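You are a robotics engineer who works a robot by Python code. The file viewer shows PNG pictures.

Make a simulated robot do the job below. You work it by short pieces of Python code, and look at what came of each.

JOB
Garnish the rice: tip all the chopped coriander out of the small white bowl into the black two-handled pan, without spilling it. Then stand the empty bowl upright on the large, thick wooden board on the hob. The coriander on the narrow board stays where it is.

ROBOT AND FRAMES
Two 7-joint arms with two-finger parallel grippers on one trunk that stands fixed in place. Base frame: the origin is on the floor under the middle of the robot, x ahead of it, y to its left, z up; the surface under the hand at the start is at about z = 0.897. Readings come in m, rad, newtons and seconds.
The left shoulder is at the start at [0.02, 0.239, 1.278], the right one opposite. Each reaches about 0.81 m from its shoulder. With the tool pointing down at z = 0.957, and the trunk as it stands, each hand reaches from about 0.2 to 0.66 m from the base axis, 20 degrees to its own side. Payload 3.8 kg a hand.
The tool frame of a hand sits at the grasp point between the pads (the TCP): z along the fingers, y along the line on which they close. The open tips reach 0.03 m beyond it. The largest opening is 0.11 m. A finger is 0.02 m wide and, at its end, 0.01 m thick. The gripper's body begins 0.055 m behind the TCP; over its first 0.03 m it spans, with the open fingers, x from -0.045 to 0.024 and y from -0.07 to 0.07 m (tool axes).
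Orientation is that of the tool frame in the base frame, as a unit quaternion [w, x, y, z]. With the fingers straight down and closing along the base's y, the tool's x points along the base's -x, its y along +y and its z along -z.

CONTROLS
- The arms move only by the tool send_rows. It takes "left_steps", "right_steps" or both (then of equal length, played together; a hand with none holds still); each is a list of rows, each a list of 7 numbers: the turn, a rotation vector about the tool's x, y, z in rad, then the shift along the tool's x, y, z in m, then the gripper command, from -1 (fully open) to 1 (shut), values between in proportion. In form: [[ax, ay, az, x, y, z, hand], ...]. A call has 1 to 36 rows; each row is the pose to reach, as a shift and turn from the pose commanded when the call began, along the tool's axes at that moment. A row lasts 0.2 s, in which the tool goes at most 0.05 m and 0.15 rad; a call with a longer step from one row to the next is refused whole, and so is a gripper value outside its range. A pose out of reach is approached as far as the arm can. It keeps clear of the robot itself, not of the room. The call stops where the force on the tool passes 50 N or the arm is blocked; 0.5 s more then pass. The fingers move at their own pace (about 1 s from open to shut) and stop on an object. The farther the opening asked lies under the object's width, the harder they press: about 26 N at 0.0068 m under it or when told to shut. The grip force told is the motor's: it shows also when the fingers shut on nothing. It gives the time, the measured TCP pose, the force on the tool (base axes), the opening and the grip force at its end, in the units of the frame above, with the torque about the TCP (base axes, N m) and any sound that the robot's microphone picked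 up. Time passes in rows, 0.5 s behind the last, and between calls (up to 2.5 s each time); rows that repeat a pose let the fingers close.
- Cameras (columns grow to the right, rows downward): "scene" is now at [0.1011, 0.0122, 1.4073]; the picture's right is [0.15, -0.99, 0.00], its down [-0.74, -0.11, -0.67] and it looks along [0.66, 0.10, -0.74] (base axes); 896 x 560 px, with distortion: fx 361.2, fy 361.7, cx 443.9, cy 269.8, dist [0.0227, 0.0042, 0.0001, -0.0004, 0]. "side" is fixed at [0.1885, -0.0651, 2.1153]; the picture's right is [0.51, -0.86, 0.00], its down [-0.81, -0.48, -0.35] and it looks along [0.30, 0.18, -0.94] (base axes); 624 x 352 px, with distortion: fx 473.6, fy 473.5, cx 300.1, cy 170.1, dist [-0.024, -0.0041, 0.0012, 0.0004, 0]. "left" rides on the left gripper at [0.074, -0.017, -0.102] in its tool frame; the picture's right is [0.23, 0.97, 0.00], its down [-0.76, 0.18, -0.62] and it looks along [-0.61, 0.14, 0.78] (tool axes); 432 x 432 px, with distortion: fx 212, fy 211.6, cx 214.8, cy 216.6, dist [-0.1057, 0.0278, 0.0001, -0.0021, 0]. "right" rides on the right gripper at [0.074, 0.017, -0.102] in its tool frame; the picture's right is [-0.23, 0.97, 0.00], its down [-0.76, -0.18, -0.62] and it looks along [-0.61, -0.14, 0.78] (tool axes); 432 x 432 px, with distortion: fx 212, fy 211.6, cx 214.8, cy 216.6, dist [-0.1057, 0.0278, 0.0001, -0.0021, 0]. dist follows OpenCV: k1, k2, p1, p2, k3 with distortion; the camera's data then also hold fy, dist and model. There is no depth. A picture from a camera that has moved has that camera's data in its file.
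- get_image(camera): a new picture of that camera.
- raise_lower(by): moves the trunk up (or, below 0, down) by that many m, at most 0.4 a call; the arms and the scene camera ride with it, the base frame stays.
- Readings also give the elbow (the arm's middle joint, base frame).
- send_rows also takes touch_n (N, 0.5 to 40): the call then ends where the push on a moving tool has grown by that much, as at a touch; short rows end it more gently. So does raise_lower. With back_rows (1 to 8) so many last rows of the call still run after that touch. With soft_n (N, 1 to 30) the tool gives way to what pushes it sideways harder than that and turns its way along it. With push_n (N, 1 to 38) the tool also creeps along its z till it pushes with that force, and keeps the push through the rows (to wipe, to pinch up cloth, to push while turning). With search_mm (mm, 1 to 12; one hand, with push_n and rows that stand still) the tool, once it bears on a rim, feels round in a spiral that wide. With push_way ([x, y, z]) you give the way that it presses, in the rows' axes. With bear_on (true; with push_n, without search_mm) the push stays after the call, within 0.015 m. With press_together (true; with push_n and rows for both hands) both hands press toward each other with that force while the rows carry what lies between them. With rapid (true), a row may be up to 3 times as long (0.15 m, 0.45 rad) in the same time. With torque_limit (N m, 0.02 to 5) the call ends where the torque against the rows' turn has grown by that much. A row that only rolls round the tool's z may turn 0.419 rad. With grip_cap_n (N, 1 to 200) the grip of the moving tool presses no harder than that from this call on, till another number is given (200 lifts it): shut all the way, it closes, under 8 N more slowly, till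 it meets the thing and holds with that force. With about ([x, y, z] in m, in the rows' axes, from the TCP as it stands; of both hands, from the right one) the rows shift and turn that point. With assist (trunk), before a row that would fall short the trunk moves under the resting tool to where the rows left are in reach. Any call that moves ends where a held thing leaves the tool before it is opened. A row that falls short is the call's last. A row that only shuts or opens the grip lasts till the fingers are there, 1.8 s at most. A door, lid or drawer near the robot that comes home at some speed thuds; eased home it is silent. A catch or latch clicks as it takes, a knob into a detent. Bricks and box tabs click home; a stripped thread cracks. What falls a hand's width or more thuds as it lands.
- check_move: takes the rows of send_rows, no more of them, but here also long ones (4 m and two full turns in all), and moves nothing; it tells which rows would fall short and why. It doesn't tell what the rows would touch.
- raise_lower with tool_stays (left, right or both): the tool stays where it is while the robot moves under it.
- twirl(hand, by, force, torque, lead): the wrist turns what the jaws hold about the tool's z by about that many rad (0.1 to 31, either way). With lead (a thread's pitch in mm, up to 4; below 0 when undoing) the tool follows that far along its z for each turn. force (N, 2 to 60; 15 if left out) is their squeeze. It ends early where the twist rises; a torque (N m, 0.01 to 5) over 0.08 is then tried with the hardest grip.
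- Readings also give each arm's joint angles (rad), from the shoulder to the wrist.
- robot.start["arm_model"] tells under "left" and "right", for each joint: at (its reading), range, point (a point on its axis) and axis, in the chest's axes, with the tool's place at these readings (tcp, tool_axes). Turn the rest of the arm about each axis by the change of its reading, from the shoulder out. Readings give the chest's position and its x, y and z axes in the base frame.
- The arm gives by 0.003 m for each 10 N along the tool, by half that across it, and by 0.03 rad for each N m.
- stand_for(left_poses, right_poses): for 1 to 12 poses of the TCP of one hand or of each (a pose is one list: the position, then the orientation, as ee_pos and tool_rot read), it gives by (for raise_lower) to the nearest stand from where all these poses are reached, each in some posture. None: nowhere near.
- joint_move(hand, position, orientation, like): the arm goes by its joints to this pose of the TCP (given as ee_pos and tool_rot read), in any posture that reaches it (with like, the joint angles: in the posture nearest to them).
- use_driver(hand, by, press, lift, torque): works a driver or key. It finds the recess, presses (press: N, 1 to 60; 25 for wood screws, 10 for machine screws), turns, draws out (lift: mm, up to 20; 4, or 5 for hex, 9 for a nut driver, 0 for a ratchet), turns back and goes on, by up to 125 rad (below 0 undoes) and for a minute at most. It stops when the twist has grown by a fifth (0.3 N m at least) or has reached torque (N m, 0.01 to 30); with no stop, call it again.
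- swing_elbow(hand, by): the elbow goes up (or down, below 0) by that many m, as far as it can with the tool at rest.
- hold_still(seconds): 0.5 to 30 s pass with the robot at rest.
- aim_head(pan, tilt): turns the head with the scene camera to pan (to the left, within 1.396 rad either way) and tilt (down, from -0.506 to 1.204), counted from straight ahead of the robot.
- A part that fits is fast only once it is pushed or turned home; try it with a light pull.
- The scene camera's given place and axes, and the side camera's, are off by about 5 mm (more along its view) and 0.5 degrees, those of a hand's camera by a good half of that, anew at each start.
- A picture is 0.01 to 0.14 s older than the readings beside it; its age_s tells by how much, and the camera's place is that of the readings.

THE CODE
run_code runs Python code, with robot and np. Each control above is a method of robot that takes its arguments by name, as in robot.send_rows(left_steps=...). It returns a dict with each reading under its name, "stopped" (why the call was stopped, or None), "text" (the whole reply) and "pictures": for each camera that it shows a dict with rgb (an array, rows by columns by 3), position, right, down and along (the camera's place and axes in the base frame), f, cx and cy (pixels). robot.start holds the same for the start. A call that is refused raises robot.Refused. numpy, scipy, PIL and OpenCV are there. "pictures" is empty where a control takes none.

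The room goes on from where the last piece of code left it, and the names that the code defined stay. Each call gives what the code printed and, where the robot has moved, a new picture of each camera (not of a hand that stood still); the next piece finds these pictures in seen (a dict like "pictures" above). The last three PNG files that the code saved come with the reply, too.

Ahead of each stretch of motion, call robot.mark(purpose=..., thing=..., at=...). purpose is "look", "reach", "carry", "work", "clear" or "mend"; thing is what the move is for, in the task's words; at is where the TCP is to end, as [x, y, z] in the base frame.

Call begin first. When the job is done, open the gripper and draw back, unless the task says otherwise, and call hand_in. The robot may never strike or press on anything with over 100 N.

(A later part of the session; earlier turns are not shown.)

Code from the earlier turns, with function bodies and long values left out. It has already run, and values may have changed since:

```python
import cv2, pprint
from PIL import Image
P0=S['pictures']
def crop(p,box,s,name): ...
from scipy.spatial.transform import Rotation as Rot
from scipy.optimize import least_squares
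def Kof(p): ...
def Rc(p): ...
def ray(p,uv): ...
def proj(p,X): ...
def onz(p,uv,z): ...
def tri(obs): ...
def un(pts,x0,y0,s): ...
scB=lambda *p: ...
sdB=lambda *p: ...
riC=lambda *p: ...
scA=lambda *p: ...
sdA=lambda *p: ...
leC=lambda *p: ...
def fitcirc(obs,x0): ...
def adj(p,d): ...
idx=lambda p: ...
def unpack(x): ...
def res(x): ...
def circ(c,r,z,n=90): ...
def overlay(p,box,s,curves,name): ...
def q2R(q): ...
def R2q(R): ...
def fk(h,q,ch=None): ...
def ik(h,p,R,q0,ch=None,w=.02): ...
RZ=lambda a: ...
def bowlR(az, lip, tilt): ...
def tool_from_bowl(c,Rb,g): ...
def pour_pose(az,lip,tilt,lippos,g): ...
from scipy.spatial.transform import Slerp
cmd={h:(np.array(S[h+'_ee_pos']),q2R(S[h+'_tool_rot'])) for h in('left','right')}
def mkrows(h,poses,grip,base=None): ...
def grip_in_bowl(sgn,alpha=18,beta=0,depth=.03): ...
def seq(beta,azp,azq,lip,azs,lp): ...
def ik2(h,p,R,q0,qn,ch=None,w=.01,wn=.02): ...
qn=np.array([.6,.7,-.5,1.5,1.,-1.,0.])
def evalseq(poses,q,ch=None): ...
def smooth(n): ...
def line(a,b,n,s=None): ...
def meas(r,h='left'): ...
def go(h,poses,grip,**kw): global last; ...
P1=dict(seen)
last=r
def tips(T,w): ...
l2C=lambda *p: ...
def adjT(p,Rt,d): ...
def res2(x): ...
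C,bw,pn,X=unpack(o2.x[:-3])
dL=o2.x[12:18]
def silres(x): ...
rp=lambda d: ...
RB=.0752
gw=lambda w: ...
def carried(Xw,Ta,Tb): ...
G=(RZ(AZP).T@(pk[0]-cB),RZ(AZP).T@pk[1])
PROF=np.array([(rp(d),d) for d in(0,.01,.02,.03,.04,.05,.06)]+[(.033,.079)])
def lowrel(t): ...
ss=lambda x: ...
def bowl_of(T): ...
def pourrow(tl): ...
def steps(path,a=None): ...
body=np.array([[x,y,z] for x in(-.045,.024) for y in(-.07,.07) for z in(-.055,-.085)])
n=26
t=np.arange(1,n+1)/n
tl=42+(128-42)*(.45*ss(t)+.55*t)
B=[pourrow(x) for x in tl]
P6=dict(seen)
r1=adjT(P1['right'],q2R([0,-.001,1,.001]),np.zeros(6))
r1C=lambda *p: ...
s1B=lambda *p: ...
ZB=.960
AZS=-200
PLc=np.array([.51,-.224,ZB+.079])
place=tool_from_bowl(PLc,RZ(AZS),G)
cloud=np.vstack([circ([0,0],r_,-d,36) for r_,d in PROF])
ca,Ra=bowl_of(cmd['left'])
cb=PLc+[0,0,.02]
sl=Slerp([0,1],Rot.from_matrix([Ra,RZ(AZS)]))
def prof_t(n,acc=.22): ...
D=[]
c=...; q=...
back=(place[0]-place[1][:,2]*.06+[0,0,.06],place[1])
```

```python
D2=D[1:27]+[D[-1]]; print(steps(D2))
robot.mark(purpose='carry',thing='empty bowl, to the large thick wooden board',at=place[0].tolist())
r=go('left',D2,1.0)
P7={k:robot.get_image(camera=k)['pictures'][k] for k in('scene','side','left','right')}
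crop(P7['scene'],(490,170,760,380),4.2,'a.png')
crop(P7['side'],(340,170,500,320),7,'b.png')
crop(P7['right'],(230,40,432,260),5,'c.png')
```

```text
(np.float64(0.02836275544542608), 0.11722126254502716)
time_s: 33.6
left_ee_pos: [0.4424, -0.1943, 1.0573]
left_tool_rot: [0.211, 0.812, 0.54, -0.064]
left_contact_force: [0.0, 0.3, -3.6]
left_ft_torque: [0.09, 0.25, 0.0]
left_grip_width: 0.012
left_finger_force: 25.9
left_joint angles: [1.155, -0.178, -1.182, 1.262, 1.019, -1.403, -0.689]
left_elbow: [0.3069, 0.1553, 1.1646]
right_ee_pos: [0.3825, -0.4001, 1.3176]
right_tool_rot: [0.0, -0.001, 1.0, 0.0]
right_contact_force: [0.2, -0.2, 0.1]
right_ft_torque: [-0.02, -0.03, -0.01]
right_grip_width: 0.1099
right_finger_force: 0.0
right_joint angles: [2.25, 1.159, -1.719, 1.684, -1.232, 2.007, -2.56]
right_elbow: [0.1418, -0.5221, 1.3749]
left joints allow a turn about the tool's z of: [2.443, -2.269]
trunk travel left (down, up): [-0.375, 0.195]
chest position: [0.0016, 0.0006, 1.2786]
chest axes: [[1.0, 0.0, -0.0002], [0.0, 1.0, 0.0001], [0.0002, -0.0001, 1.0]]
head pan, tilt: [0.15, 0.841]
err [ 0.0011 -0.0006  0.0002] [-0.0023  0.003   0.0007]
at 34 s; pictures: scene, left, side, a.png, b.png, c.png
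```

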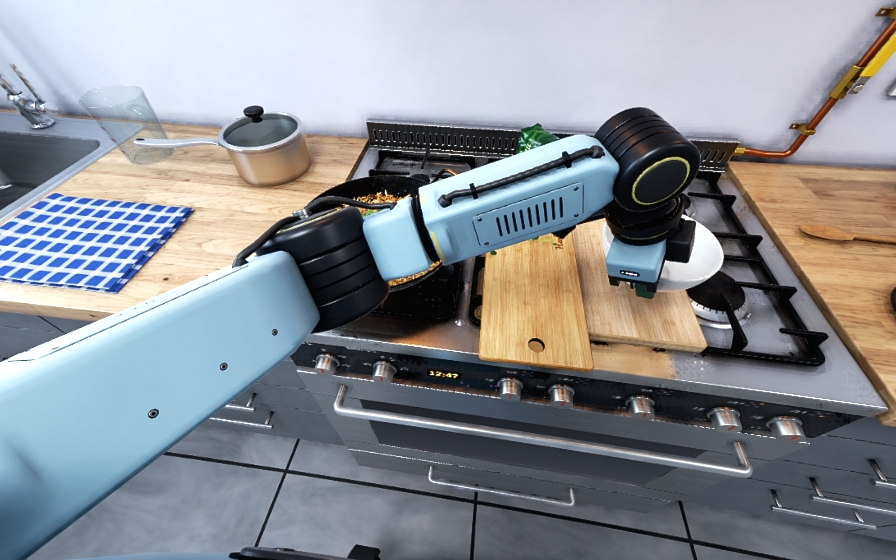

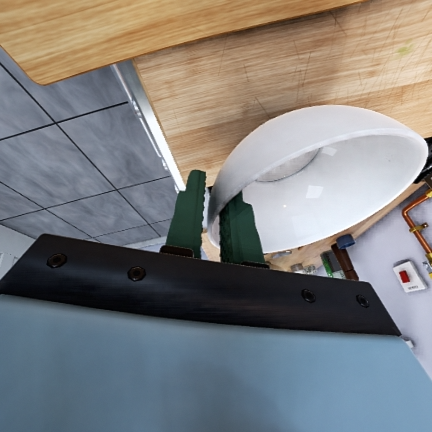

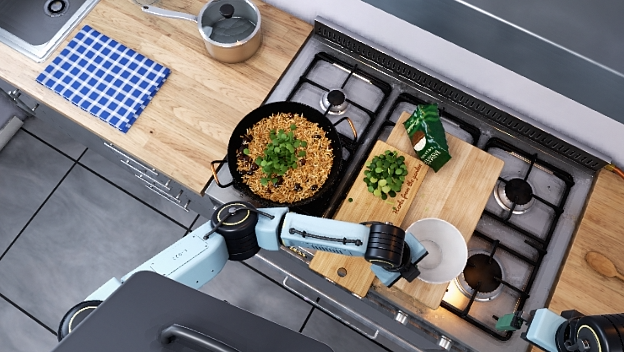

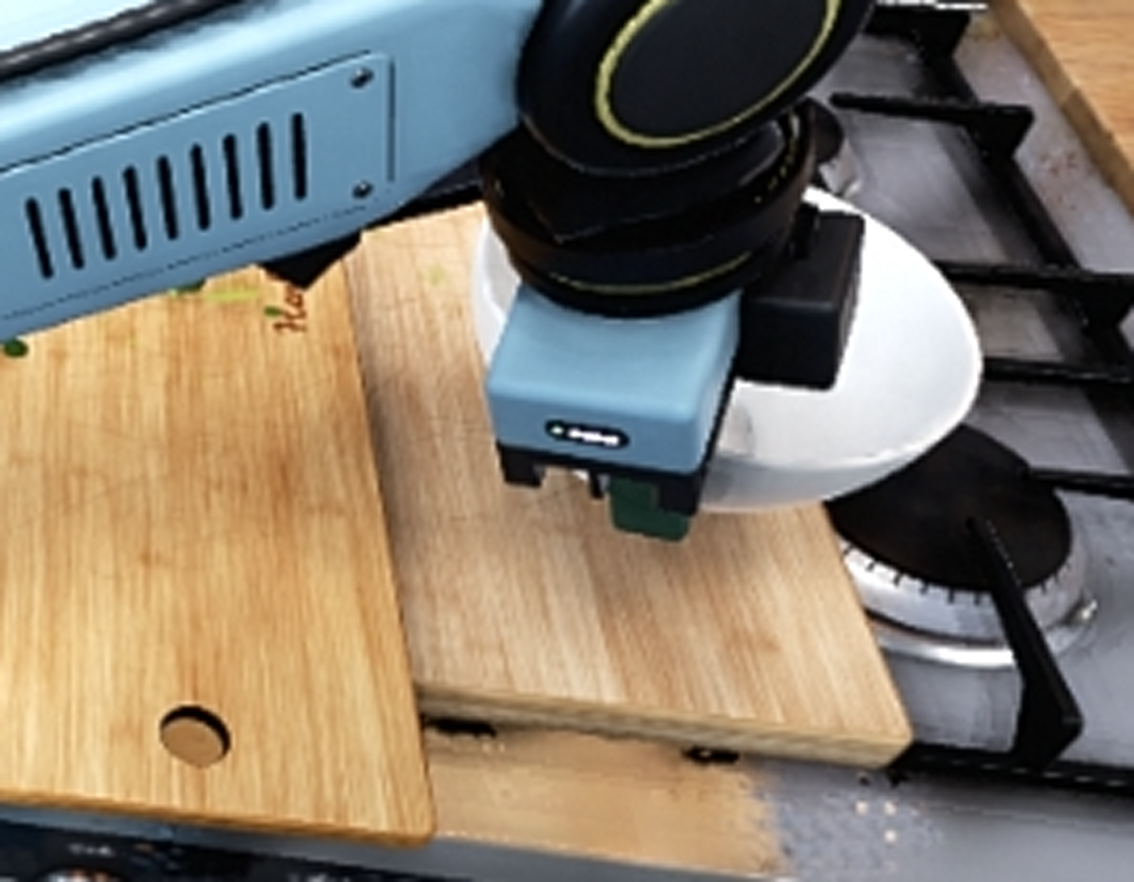

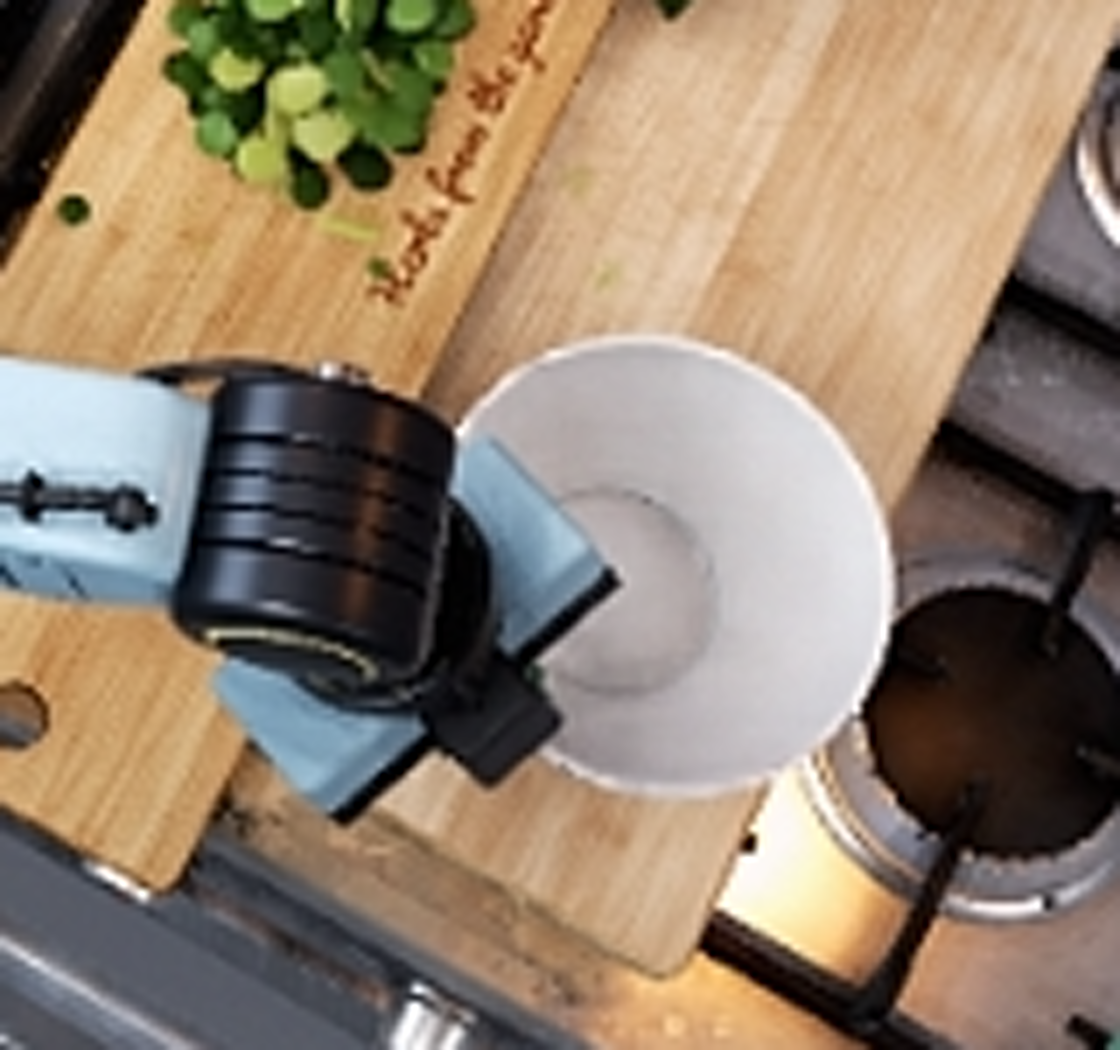

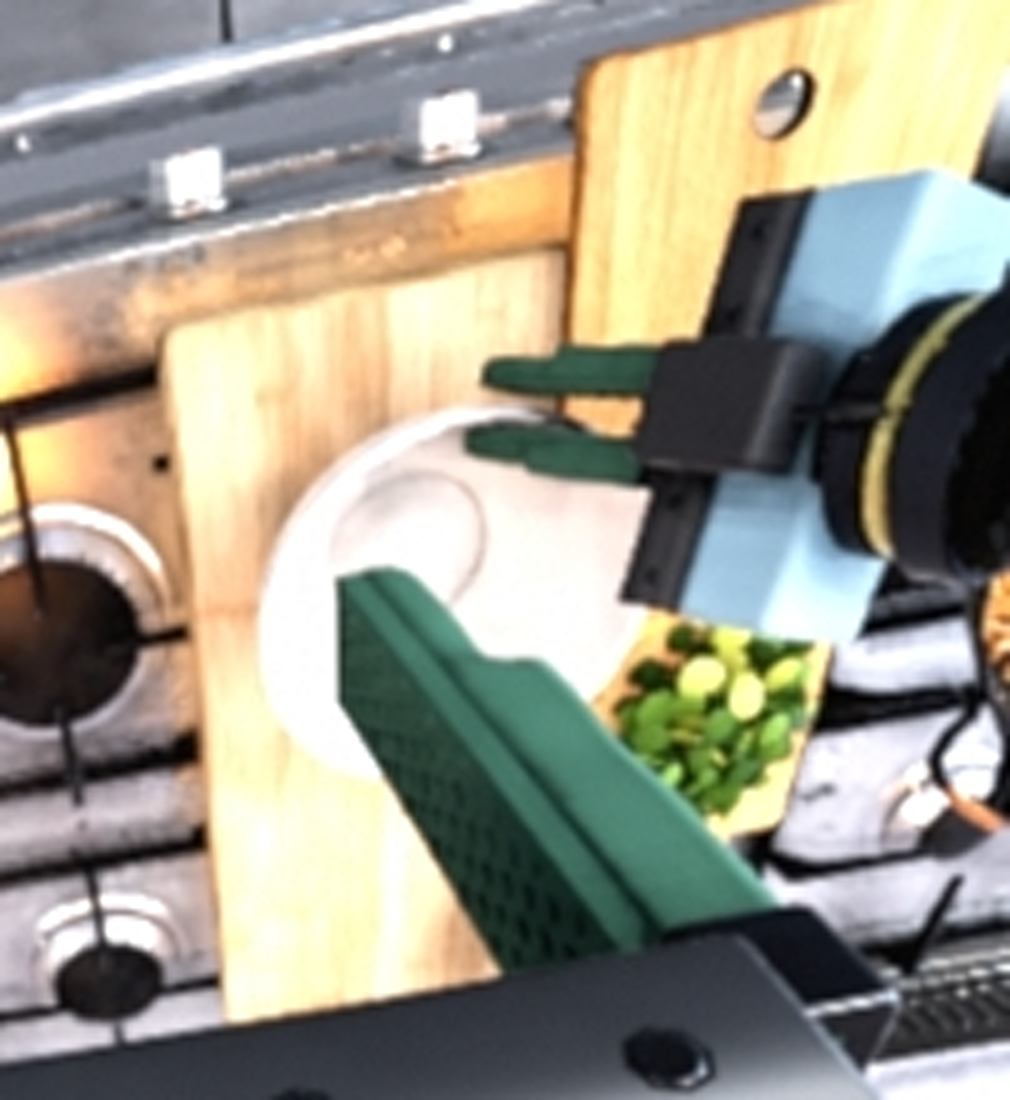

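```python
h=cmd['left']; dz=np.cumsum([.004,.004,.003,.003]+[.002]*11)
robot.mark(purpose='carry',thing='empty bowl, set upright on the large thick wooden board',at=place[0].tolist())
r=go('left',[(h[0]-[0,0,d],h[1]) for d in dz],1.0,touch_n=3.0)
```

```text
time_s: 37.4
left_ee_pos: [0.442, -0.1938, 1.0224]
left_tool_rot: [0.211, 0.813, 0.539, -0.064]
left_contact_force: [-0.1, -0.1, -2.9]
left_ft_torque: [0.06, 0.17, -0.03]
left_grip_width: 0.012
left_finger_force: 26.0
left_joint angles: [1.1, -0.169, -1.215, 1.237, 0.986, -1.342, -0.716]
left_elbow: [0.3024, 0.1577, 1.1479]
right_ee_pos: [0.3824, -0.4001, 1.3177]
right_tool_rot: [0.0, -0.001, 1.0, 0.0]
right_contact_force: [-0.4, 0.5, 0.9]
right_ft_torque: [0.04, 0.02, 0.0]
right_grip_width: 0.1099
right_finger_force: 0.0
right_joint angles: [2.25, 1.159, -1.719, 1.684, -1.232, 2.007, -2.56]
right_elbow: [0.1418, -0.5221, 1.3749]
left joints allow a turn about the tool's z of: [2.443, -2.094]
trunk travel left (down, up): [-0.375, 0.195]
chest position: [0.0015, 0.0006, 1.2786]
chest axes: [[1.0, 0.0, -0.0001], [0.0, 1.0, 0.0001], [0.0001, -0.0001, 1.0]]
head pan, tilt: [0.15, 0.841]
stopped in row 15 (left hand): the force on the tool changed by as much as was asked; the commanded pose now lies on the row's line, as far along as the tool got
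err [ 0.0007 -0.0001  0.0013] [-0.002   0.0024 -0.002 ]
at 37 s; pictures: scene, left, side
```

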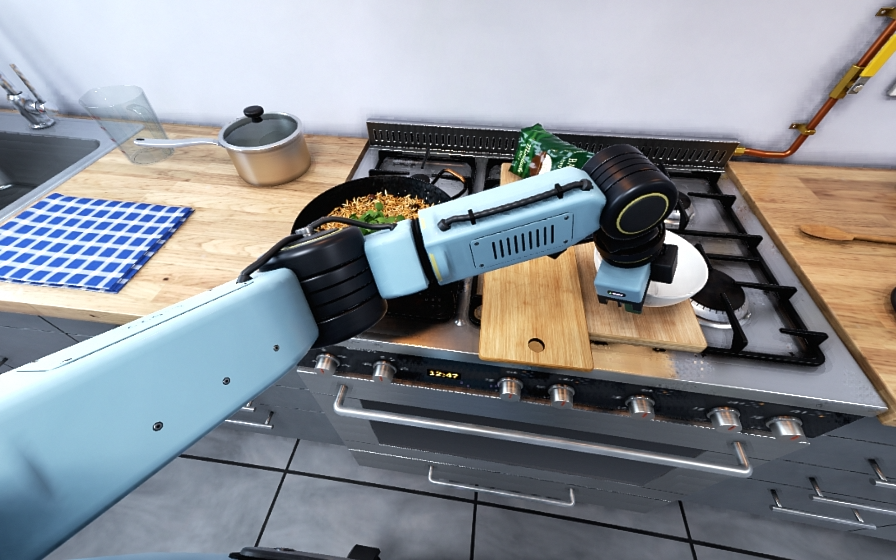

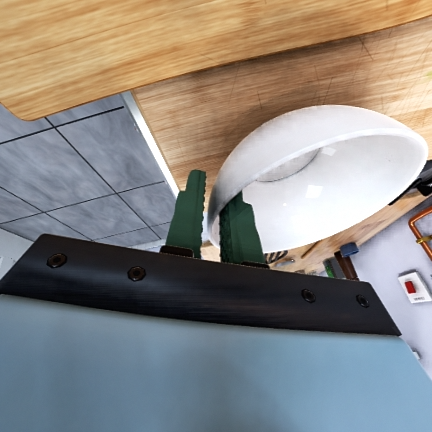

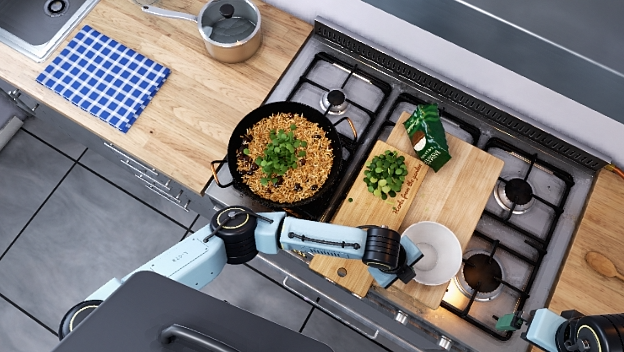

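```python
P8=dict(seen); T8=meas(last)
T7=(np.array([0.4424,-0.1943,1.0573]),q2R([0.211,0.812,0.54,-0.064]))
T6=(np.array([0.5547,0.2708,1.1338]),q2R([-0.098,0.143,-0.551,0.816]))
c6,R6=bowl_of(T6)
s6=lambda *p:un(p,240,100,4.5); d6=lambda *p:un(p,180,70,6)
foot_sc=s6((590,192),(565,225),(575,290),(620,355),(675,388),(712,360),(705,290),(655,218))
foot_sd=d6((680,322),(635,350),(608,410),(620,475),(655,500),(705,470),(735,400),(722,340))
def footres(x):
    r=[]
    for p,uv in[(C[0],foot_sc),(C[1],foot_sd)]:
        o_=R6.T@(p['position']-c6); d=ray(p,uv)@R6; Y=o_+d*((-x[0]-o_[2])/d[:,2])[:,None]
        r+=list(np.linalg.norm(Y[:,:2],axis=1)-x[1])
    return r
of=least_squares(footres,[.075,.033]); print('bowl height, foot r',of.x,np.std(of.fun))
c8,R8=bowl_of(T8); print('rim centre now',c8,'foot z',c8[2]-of.x[0])
# board plane from the two hand views
La=adjT(P7['left'],T7[1],dL); Lb=adjT(P8['left'],T8[1],dL)
xs_,ys_=np.meshgrid(np.arange(.43,.60,.0007),np.arange(-.205,-.16,.0007))
ga=cv2.cvtColor(np.array(La['rgb']),cv2.COLOR_RGB2GRAY).astype(np.float32); gb=cv2.cvtColor(np.array(Lb['rgb']),cv2.COLOR_RGB2GRAY).astype(np.float32)
hp=lambda g_:cv2.GaussianBlur(g_,(0,0),.8)-cv2.GaussianBlur(g_,(0,0),4)
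ga,gb=hp(ga),hp(gb)
for z in np.arange(.936,.966,.002):
    Xw=np.c_[xs_.ravel(),ys_.ravel(),np.full(xs_.size,z)]; ua,ub=proj(La,Xw),proj(Lb,Xw)
    ok=(ua[:,1]>3)&(ub[:,1]>3)&(ua[:,1]<95)&(ub[:,1]<95)&(ua[:,0]<428)&(ub[:,0]<428)
    sa=cv2.remap(ga,ua[ok,0].astype(np.float32)[None],ua[ok,1].astype(np.float32)[None],cv2.INTER_LINEAR); sb=cv2.remap(gb,ub[ok,0].astype(np.float32)[None],ub[ok,1].astype(np.float32)[None],cv2.INTER_LINEAR)
    print('%.3f'%z,ok.sum(),'%.2f'%np.corrcoef(sa[0],sb[0])[0,1])
crop(P8['left'],(100,0,432,270),3.6,'a.png')
crop(P8['scene'],(560,210,730,360),6.5,'b.png')
```

```text
bowl height, foot r [0.0653 0.0339] 0.002412744691282921
rim centre now [ 0.5107 -0.2242  1.0242] foot z 0.9589145141436486
0.936 10797 -0.22
0.938 10393 -0.25
0.940 9974 -0.25
0.942 9547 -0.22
0.944 9123 -0.18
0.946 8695 -0.16
0.948 8266 -0.11
0.950 7841 -0.02
0.952 7415 0.12
0.954 6986 0.32
0.956 6554 0.51
0.958 6127 0.68
0.960 5708 0.79
0.962 5294 0.79
0.964 4885 0.67
at 37 s; pictures: a.png, b.png
```

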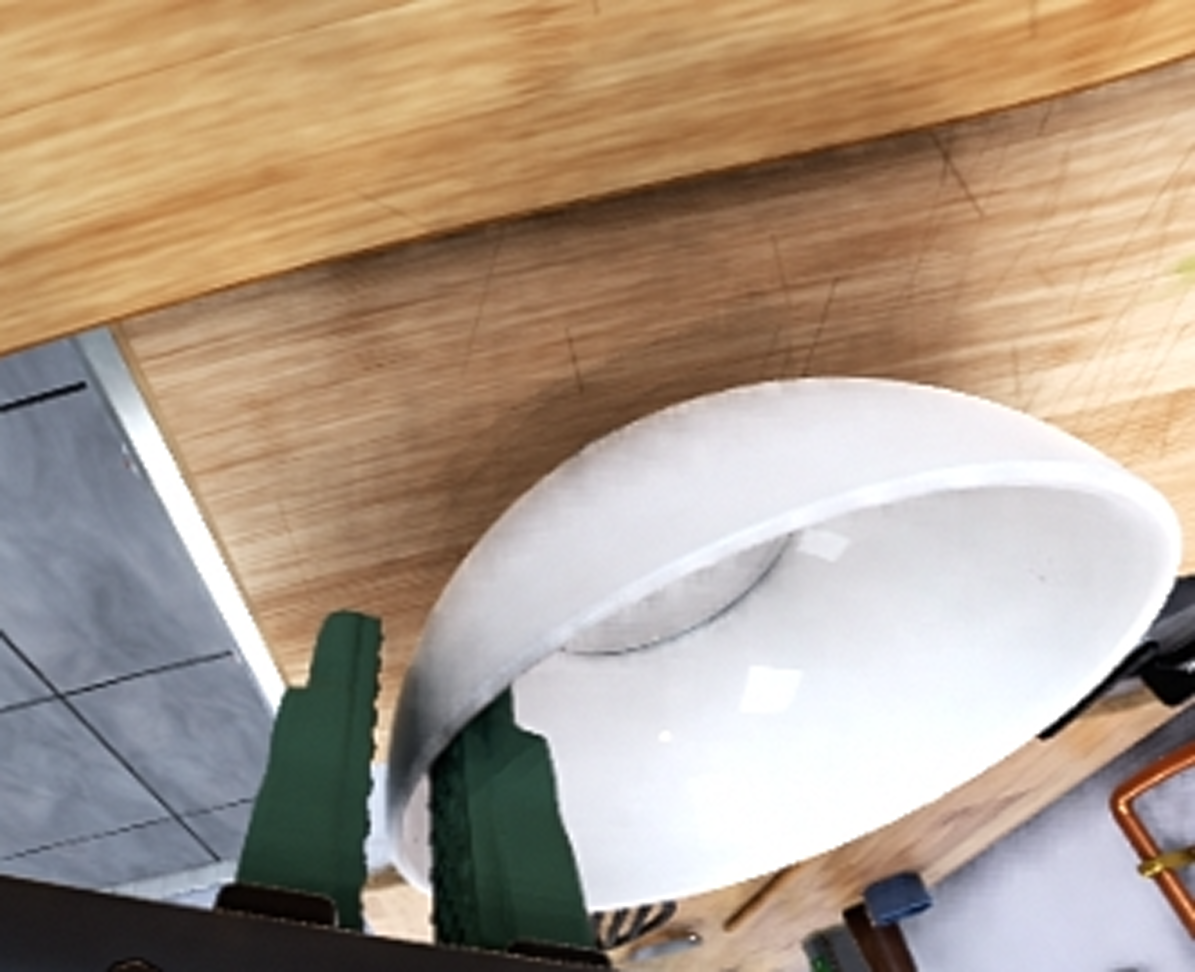

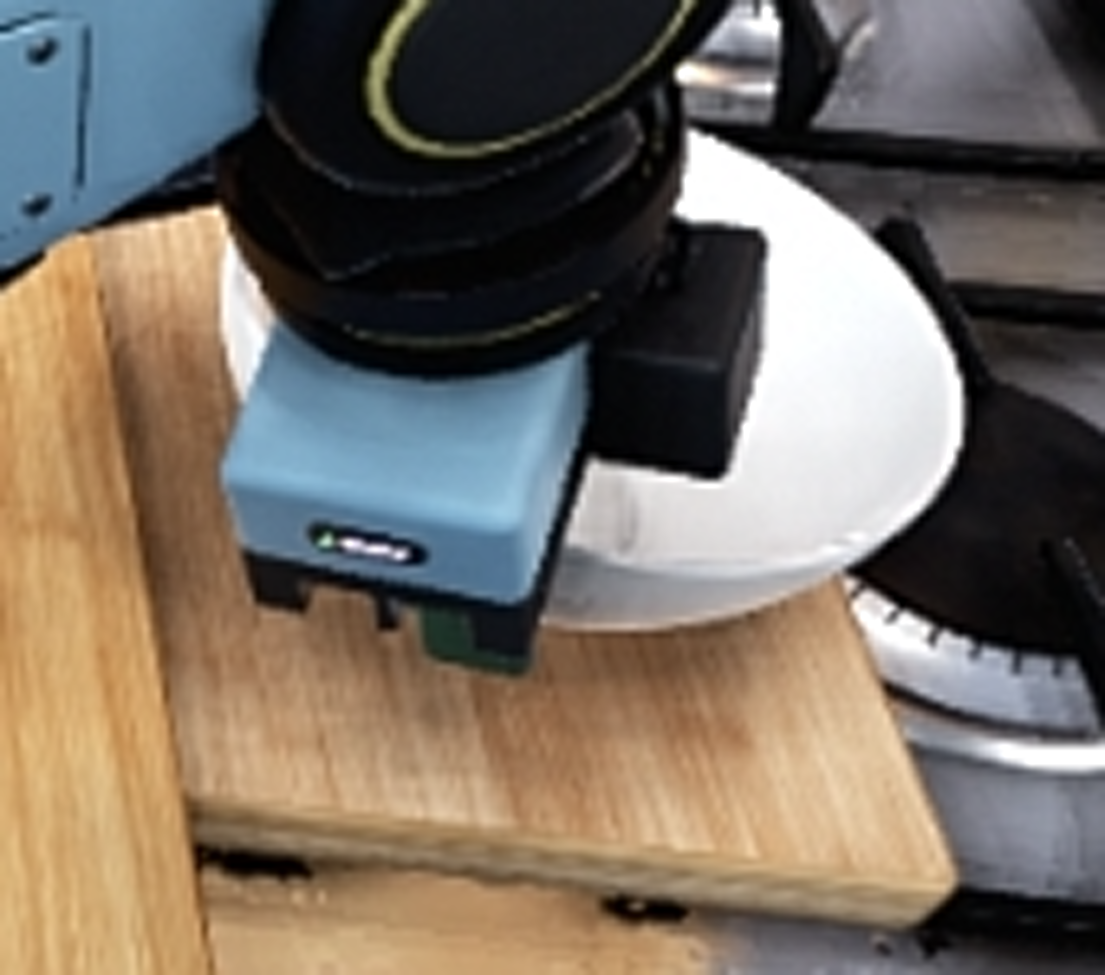

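```python
h=cmd['left']; p0,p1,p2=h[0],h[0]-h[1][:,2]*.11,np.array([.385,-.07,1.20])
s=smooth(11); ret=[((1-u)**2*p0+2*u*(1-u)*p1+u*u*p2,h[1]) for u in s]
gr=[gw(.04) if np.linalg.norm(T[0]-p0)<.07 else -1 for T in ret]
print(steps(ret)); c=robot.check_move(left_steps=mkrows('left',ret,gr))['text']; print(c)
robot.mark(purpose='clear',thing='empty bowl on the large board',at=p2.tolist())
r=go('left',[h],gw(.04))
if 'short' not in c and r['left_grip_width']>.03 and not r['stopped']:
    r=go('left',ret,gr)
```

```text
(np.float64(0.03044345363341868), 0.0)
every row is in reach
time_s: 38.2
left_ee_pos: [0.442, -0.1939, 1.0225]
left_tool_rot: [0.211, 0.813, 0.539, -0.064]
left_contact_force: [0.1, -0.3, 0.0]
left_mean force: [-0.06, -0.23, -0.39]
left_ft_torque: [-0.03, 0.0, -0.01]
left_grip_width: 0.0398
left_finger_force: 0.1
left_joint angles: [1.1, -0.171, -1.213, 1.236, 0.986, -1.342, -0.716]
left_elbow: [0.3024, 0.1577, 1.1479]
right_ee_pos: [0.3822, -0.4, 1.3177]
right_tool_rot: [0.0, -0.001, 1.0, 0.0]
right_contact_force: [0.5, -0.7, 0.8]
right_mean force: [-0.11, 0.05, 0.02]
right_ft_torque: [0.01, -0.01, 0.03]
right_grip_width: 0.1099
right_finger_force: 0.1
right_joint angles: [2.25, 1.161, -1.719, 1.686, -1.232, 2.007, -2.56]
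right_elbow: [0.1418, -0.5221, 1.3749]
left joints allow a turn about the tool's z of: [2.443, -2.094]
trunk travel left (down, up): [-0.375, 0.195]
chest position: [0.0014, 0.0007, 1.2786]
chest axes: [[1.0, 0.0, 0.0], [0.0, 1.0, 0.0], [0.0, 0.0, 1.0]]
head pan, tilt: [0.15, 0.841]
err [ 0.     -0.0001  0.0001] [0. 0. 0.]
time_s: 40.8
left_ee_pos: [0.382, -0.0696, 1.2001]
left_tool_rot: [0.211, 0.813, 0.539, -0.06]
left_contact_force: [0.3, -0.3, 0.1]
left_ft_torque: [0.01, 0.02, -0.02]
left_grip_width: 0.1098
left_finger_force: 0.1
left_joint angles: [1.314, 0.14, -0.997, 1.854, 1.302, -1.726, -0.422]
left_elbow: [0.3368, 0.2584, 1.2141]
right_ee_pos: [0.3822, -0.4001, 1.3177]
right_tool_rot: [0.0, -0.001, 1.0, 0.001]
right_contact_force: [-0.1, 0.0, 0.5]
right_ft_torque: [0.01, 0.0, 0.01]
right_grip_width: 0.1099
right_finger_force: 0.1
right_joint angles: [2.248, 1.161, -1.719, 1.686, -1.232, 2.007, -2.56]
right_elbow: [0.1418, -0.5221, 1.3749]
left joints allow a turn about the tool's z of: [2.618, -3.491]
trunk travel left (down, up): [-0.375, 0.195]
chest position: [0.0013, 0.0006, 1.2788]
chest axes: [[1.0, 0.0, 0.0001], [0.0, 1.0, 0.0001], [-0.0001, -0.0001, 1.0]]
head pan, tilt: [0.15, 0.841]
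err [-0.003   0.0004  0.0001] [ 0.0043 -0.0065  0.0017]
at 41 s; pictures: scene, left, side
```

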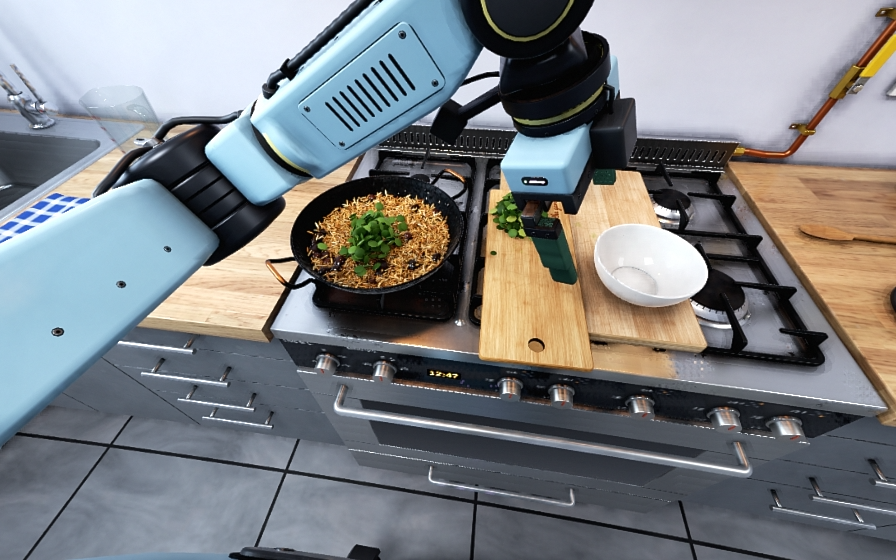

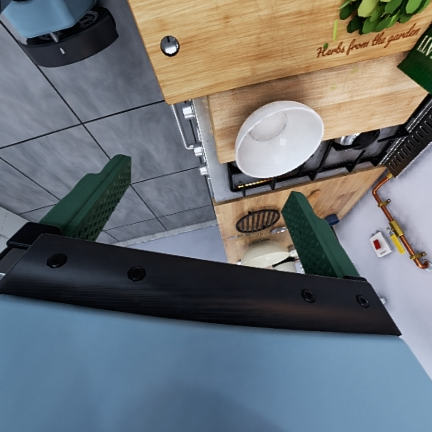

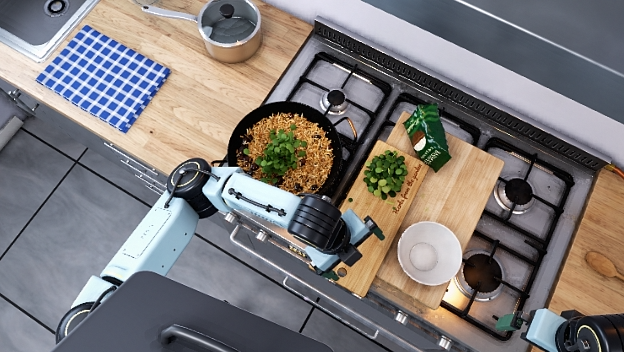

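```python
P9=dict(seen)
a=np.array(P0['scene']['rgb'])[140:380,250:740]; b=np.array(P9['scene']['rgb'])[140:380,250:740]
Image.fromarray(cv2.resize(np.vstack([a,b]),None,fx=2.4,fy=2.4,interpolation=cv2.INTER_CUBIC)).save('a.png')
a=np.array(P1['side']['rgb'])[0:320,20:540]; b=np.array(P9['side']['rgb'])[0:320,20:540]
Image.fromarray(cv2.resize(np.vstack([a,b]),None,fx=2,fy=2,interpolation=cv2.INTER_CUBIC)).save('b.png')
```

```text
at 41 s; pictures: a.png, b.png
```

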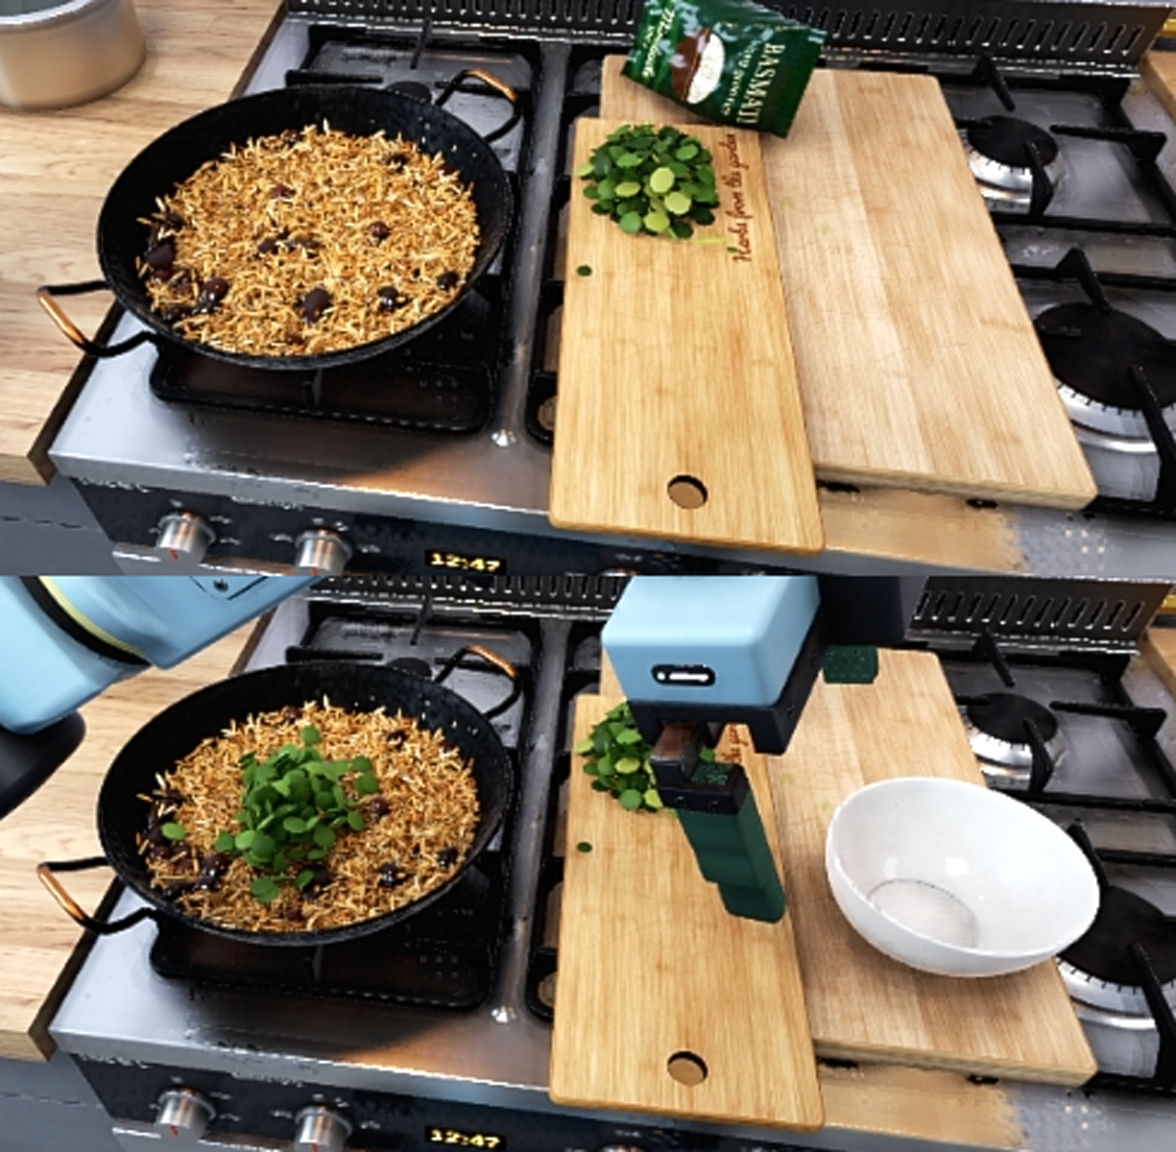

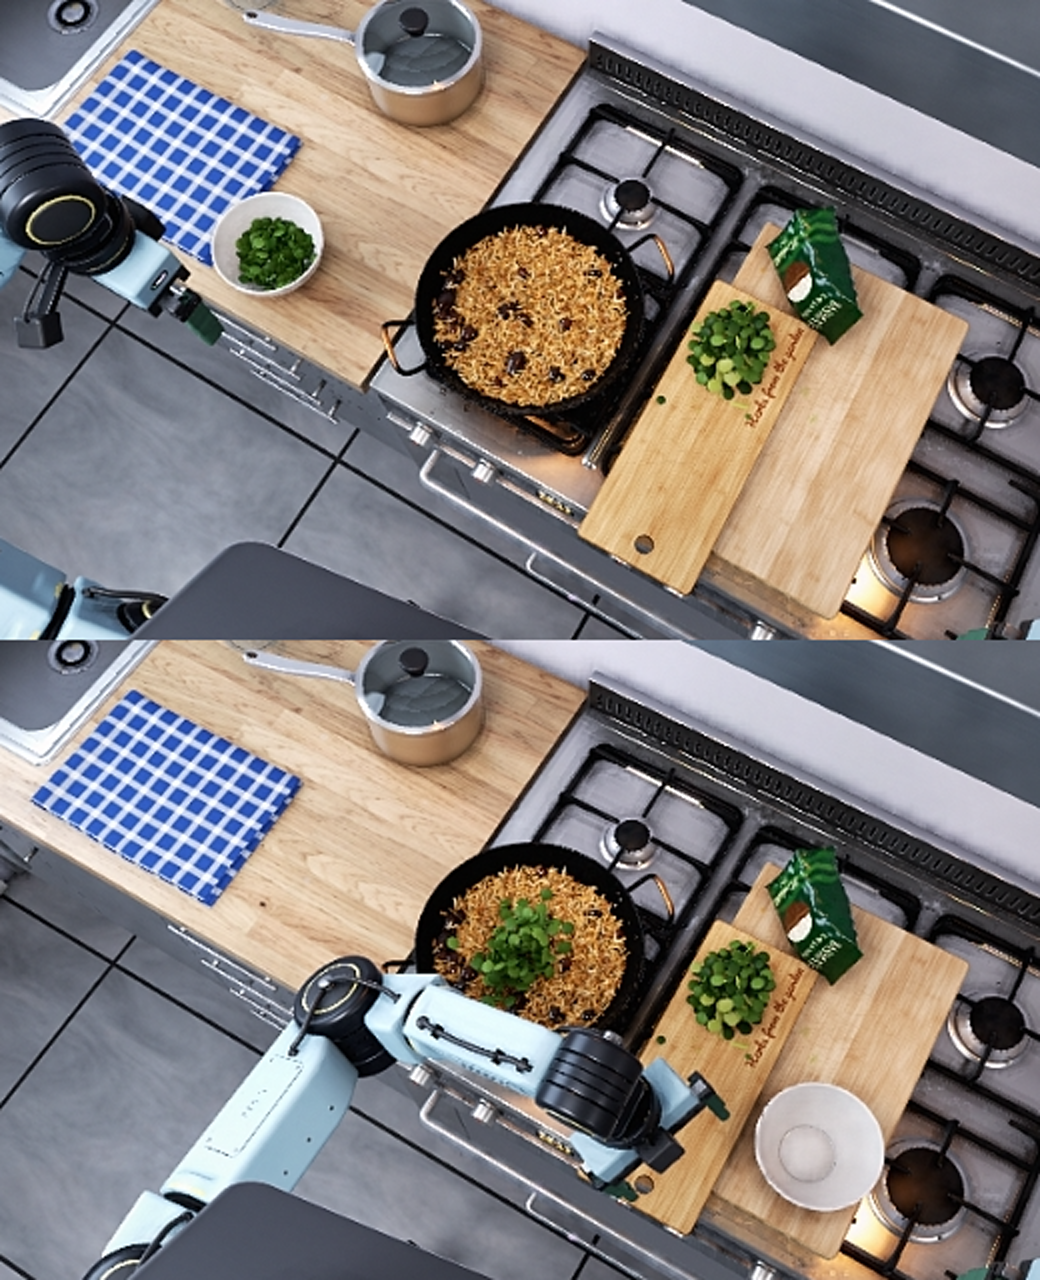

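Request:
hand_in()

```text
Handed in.
```

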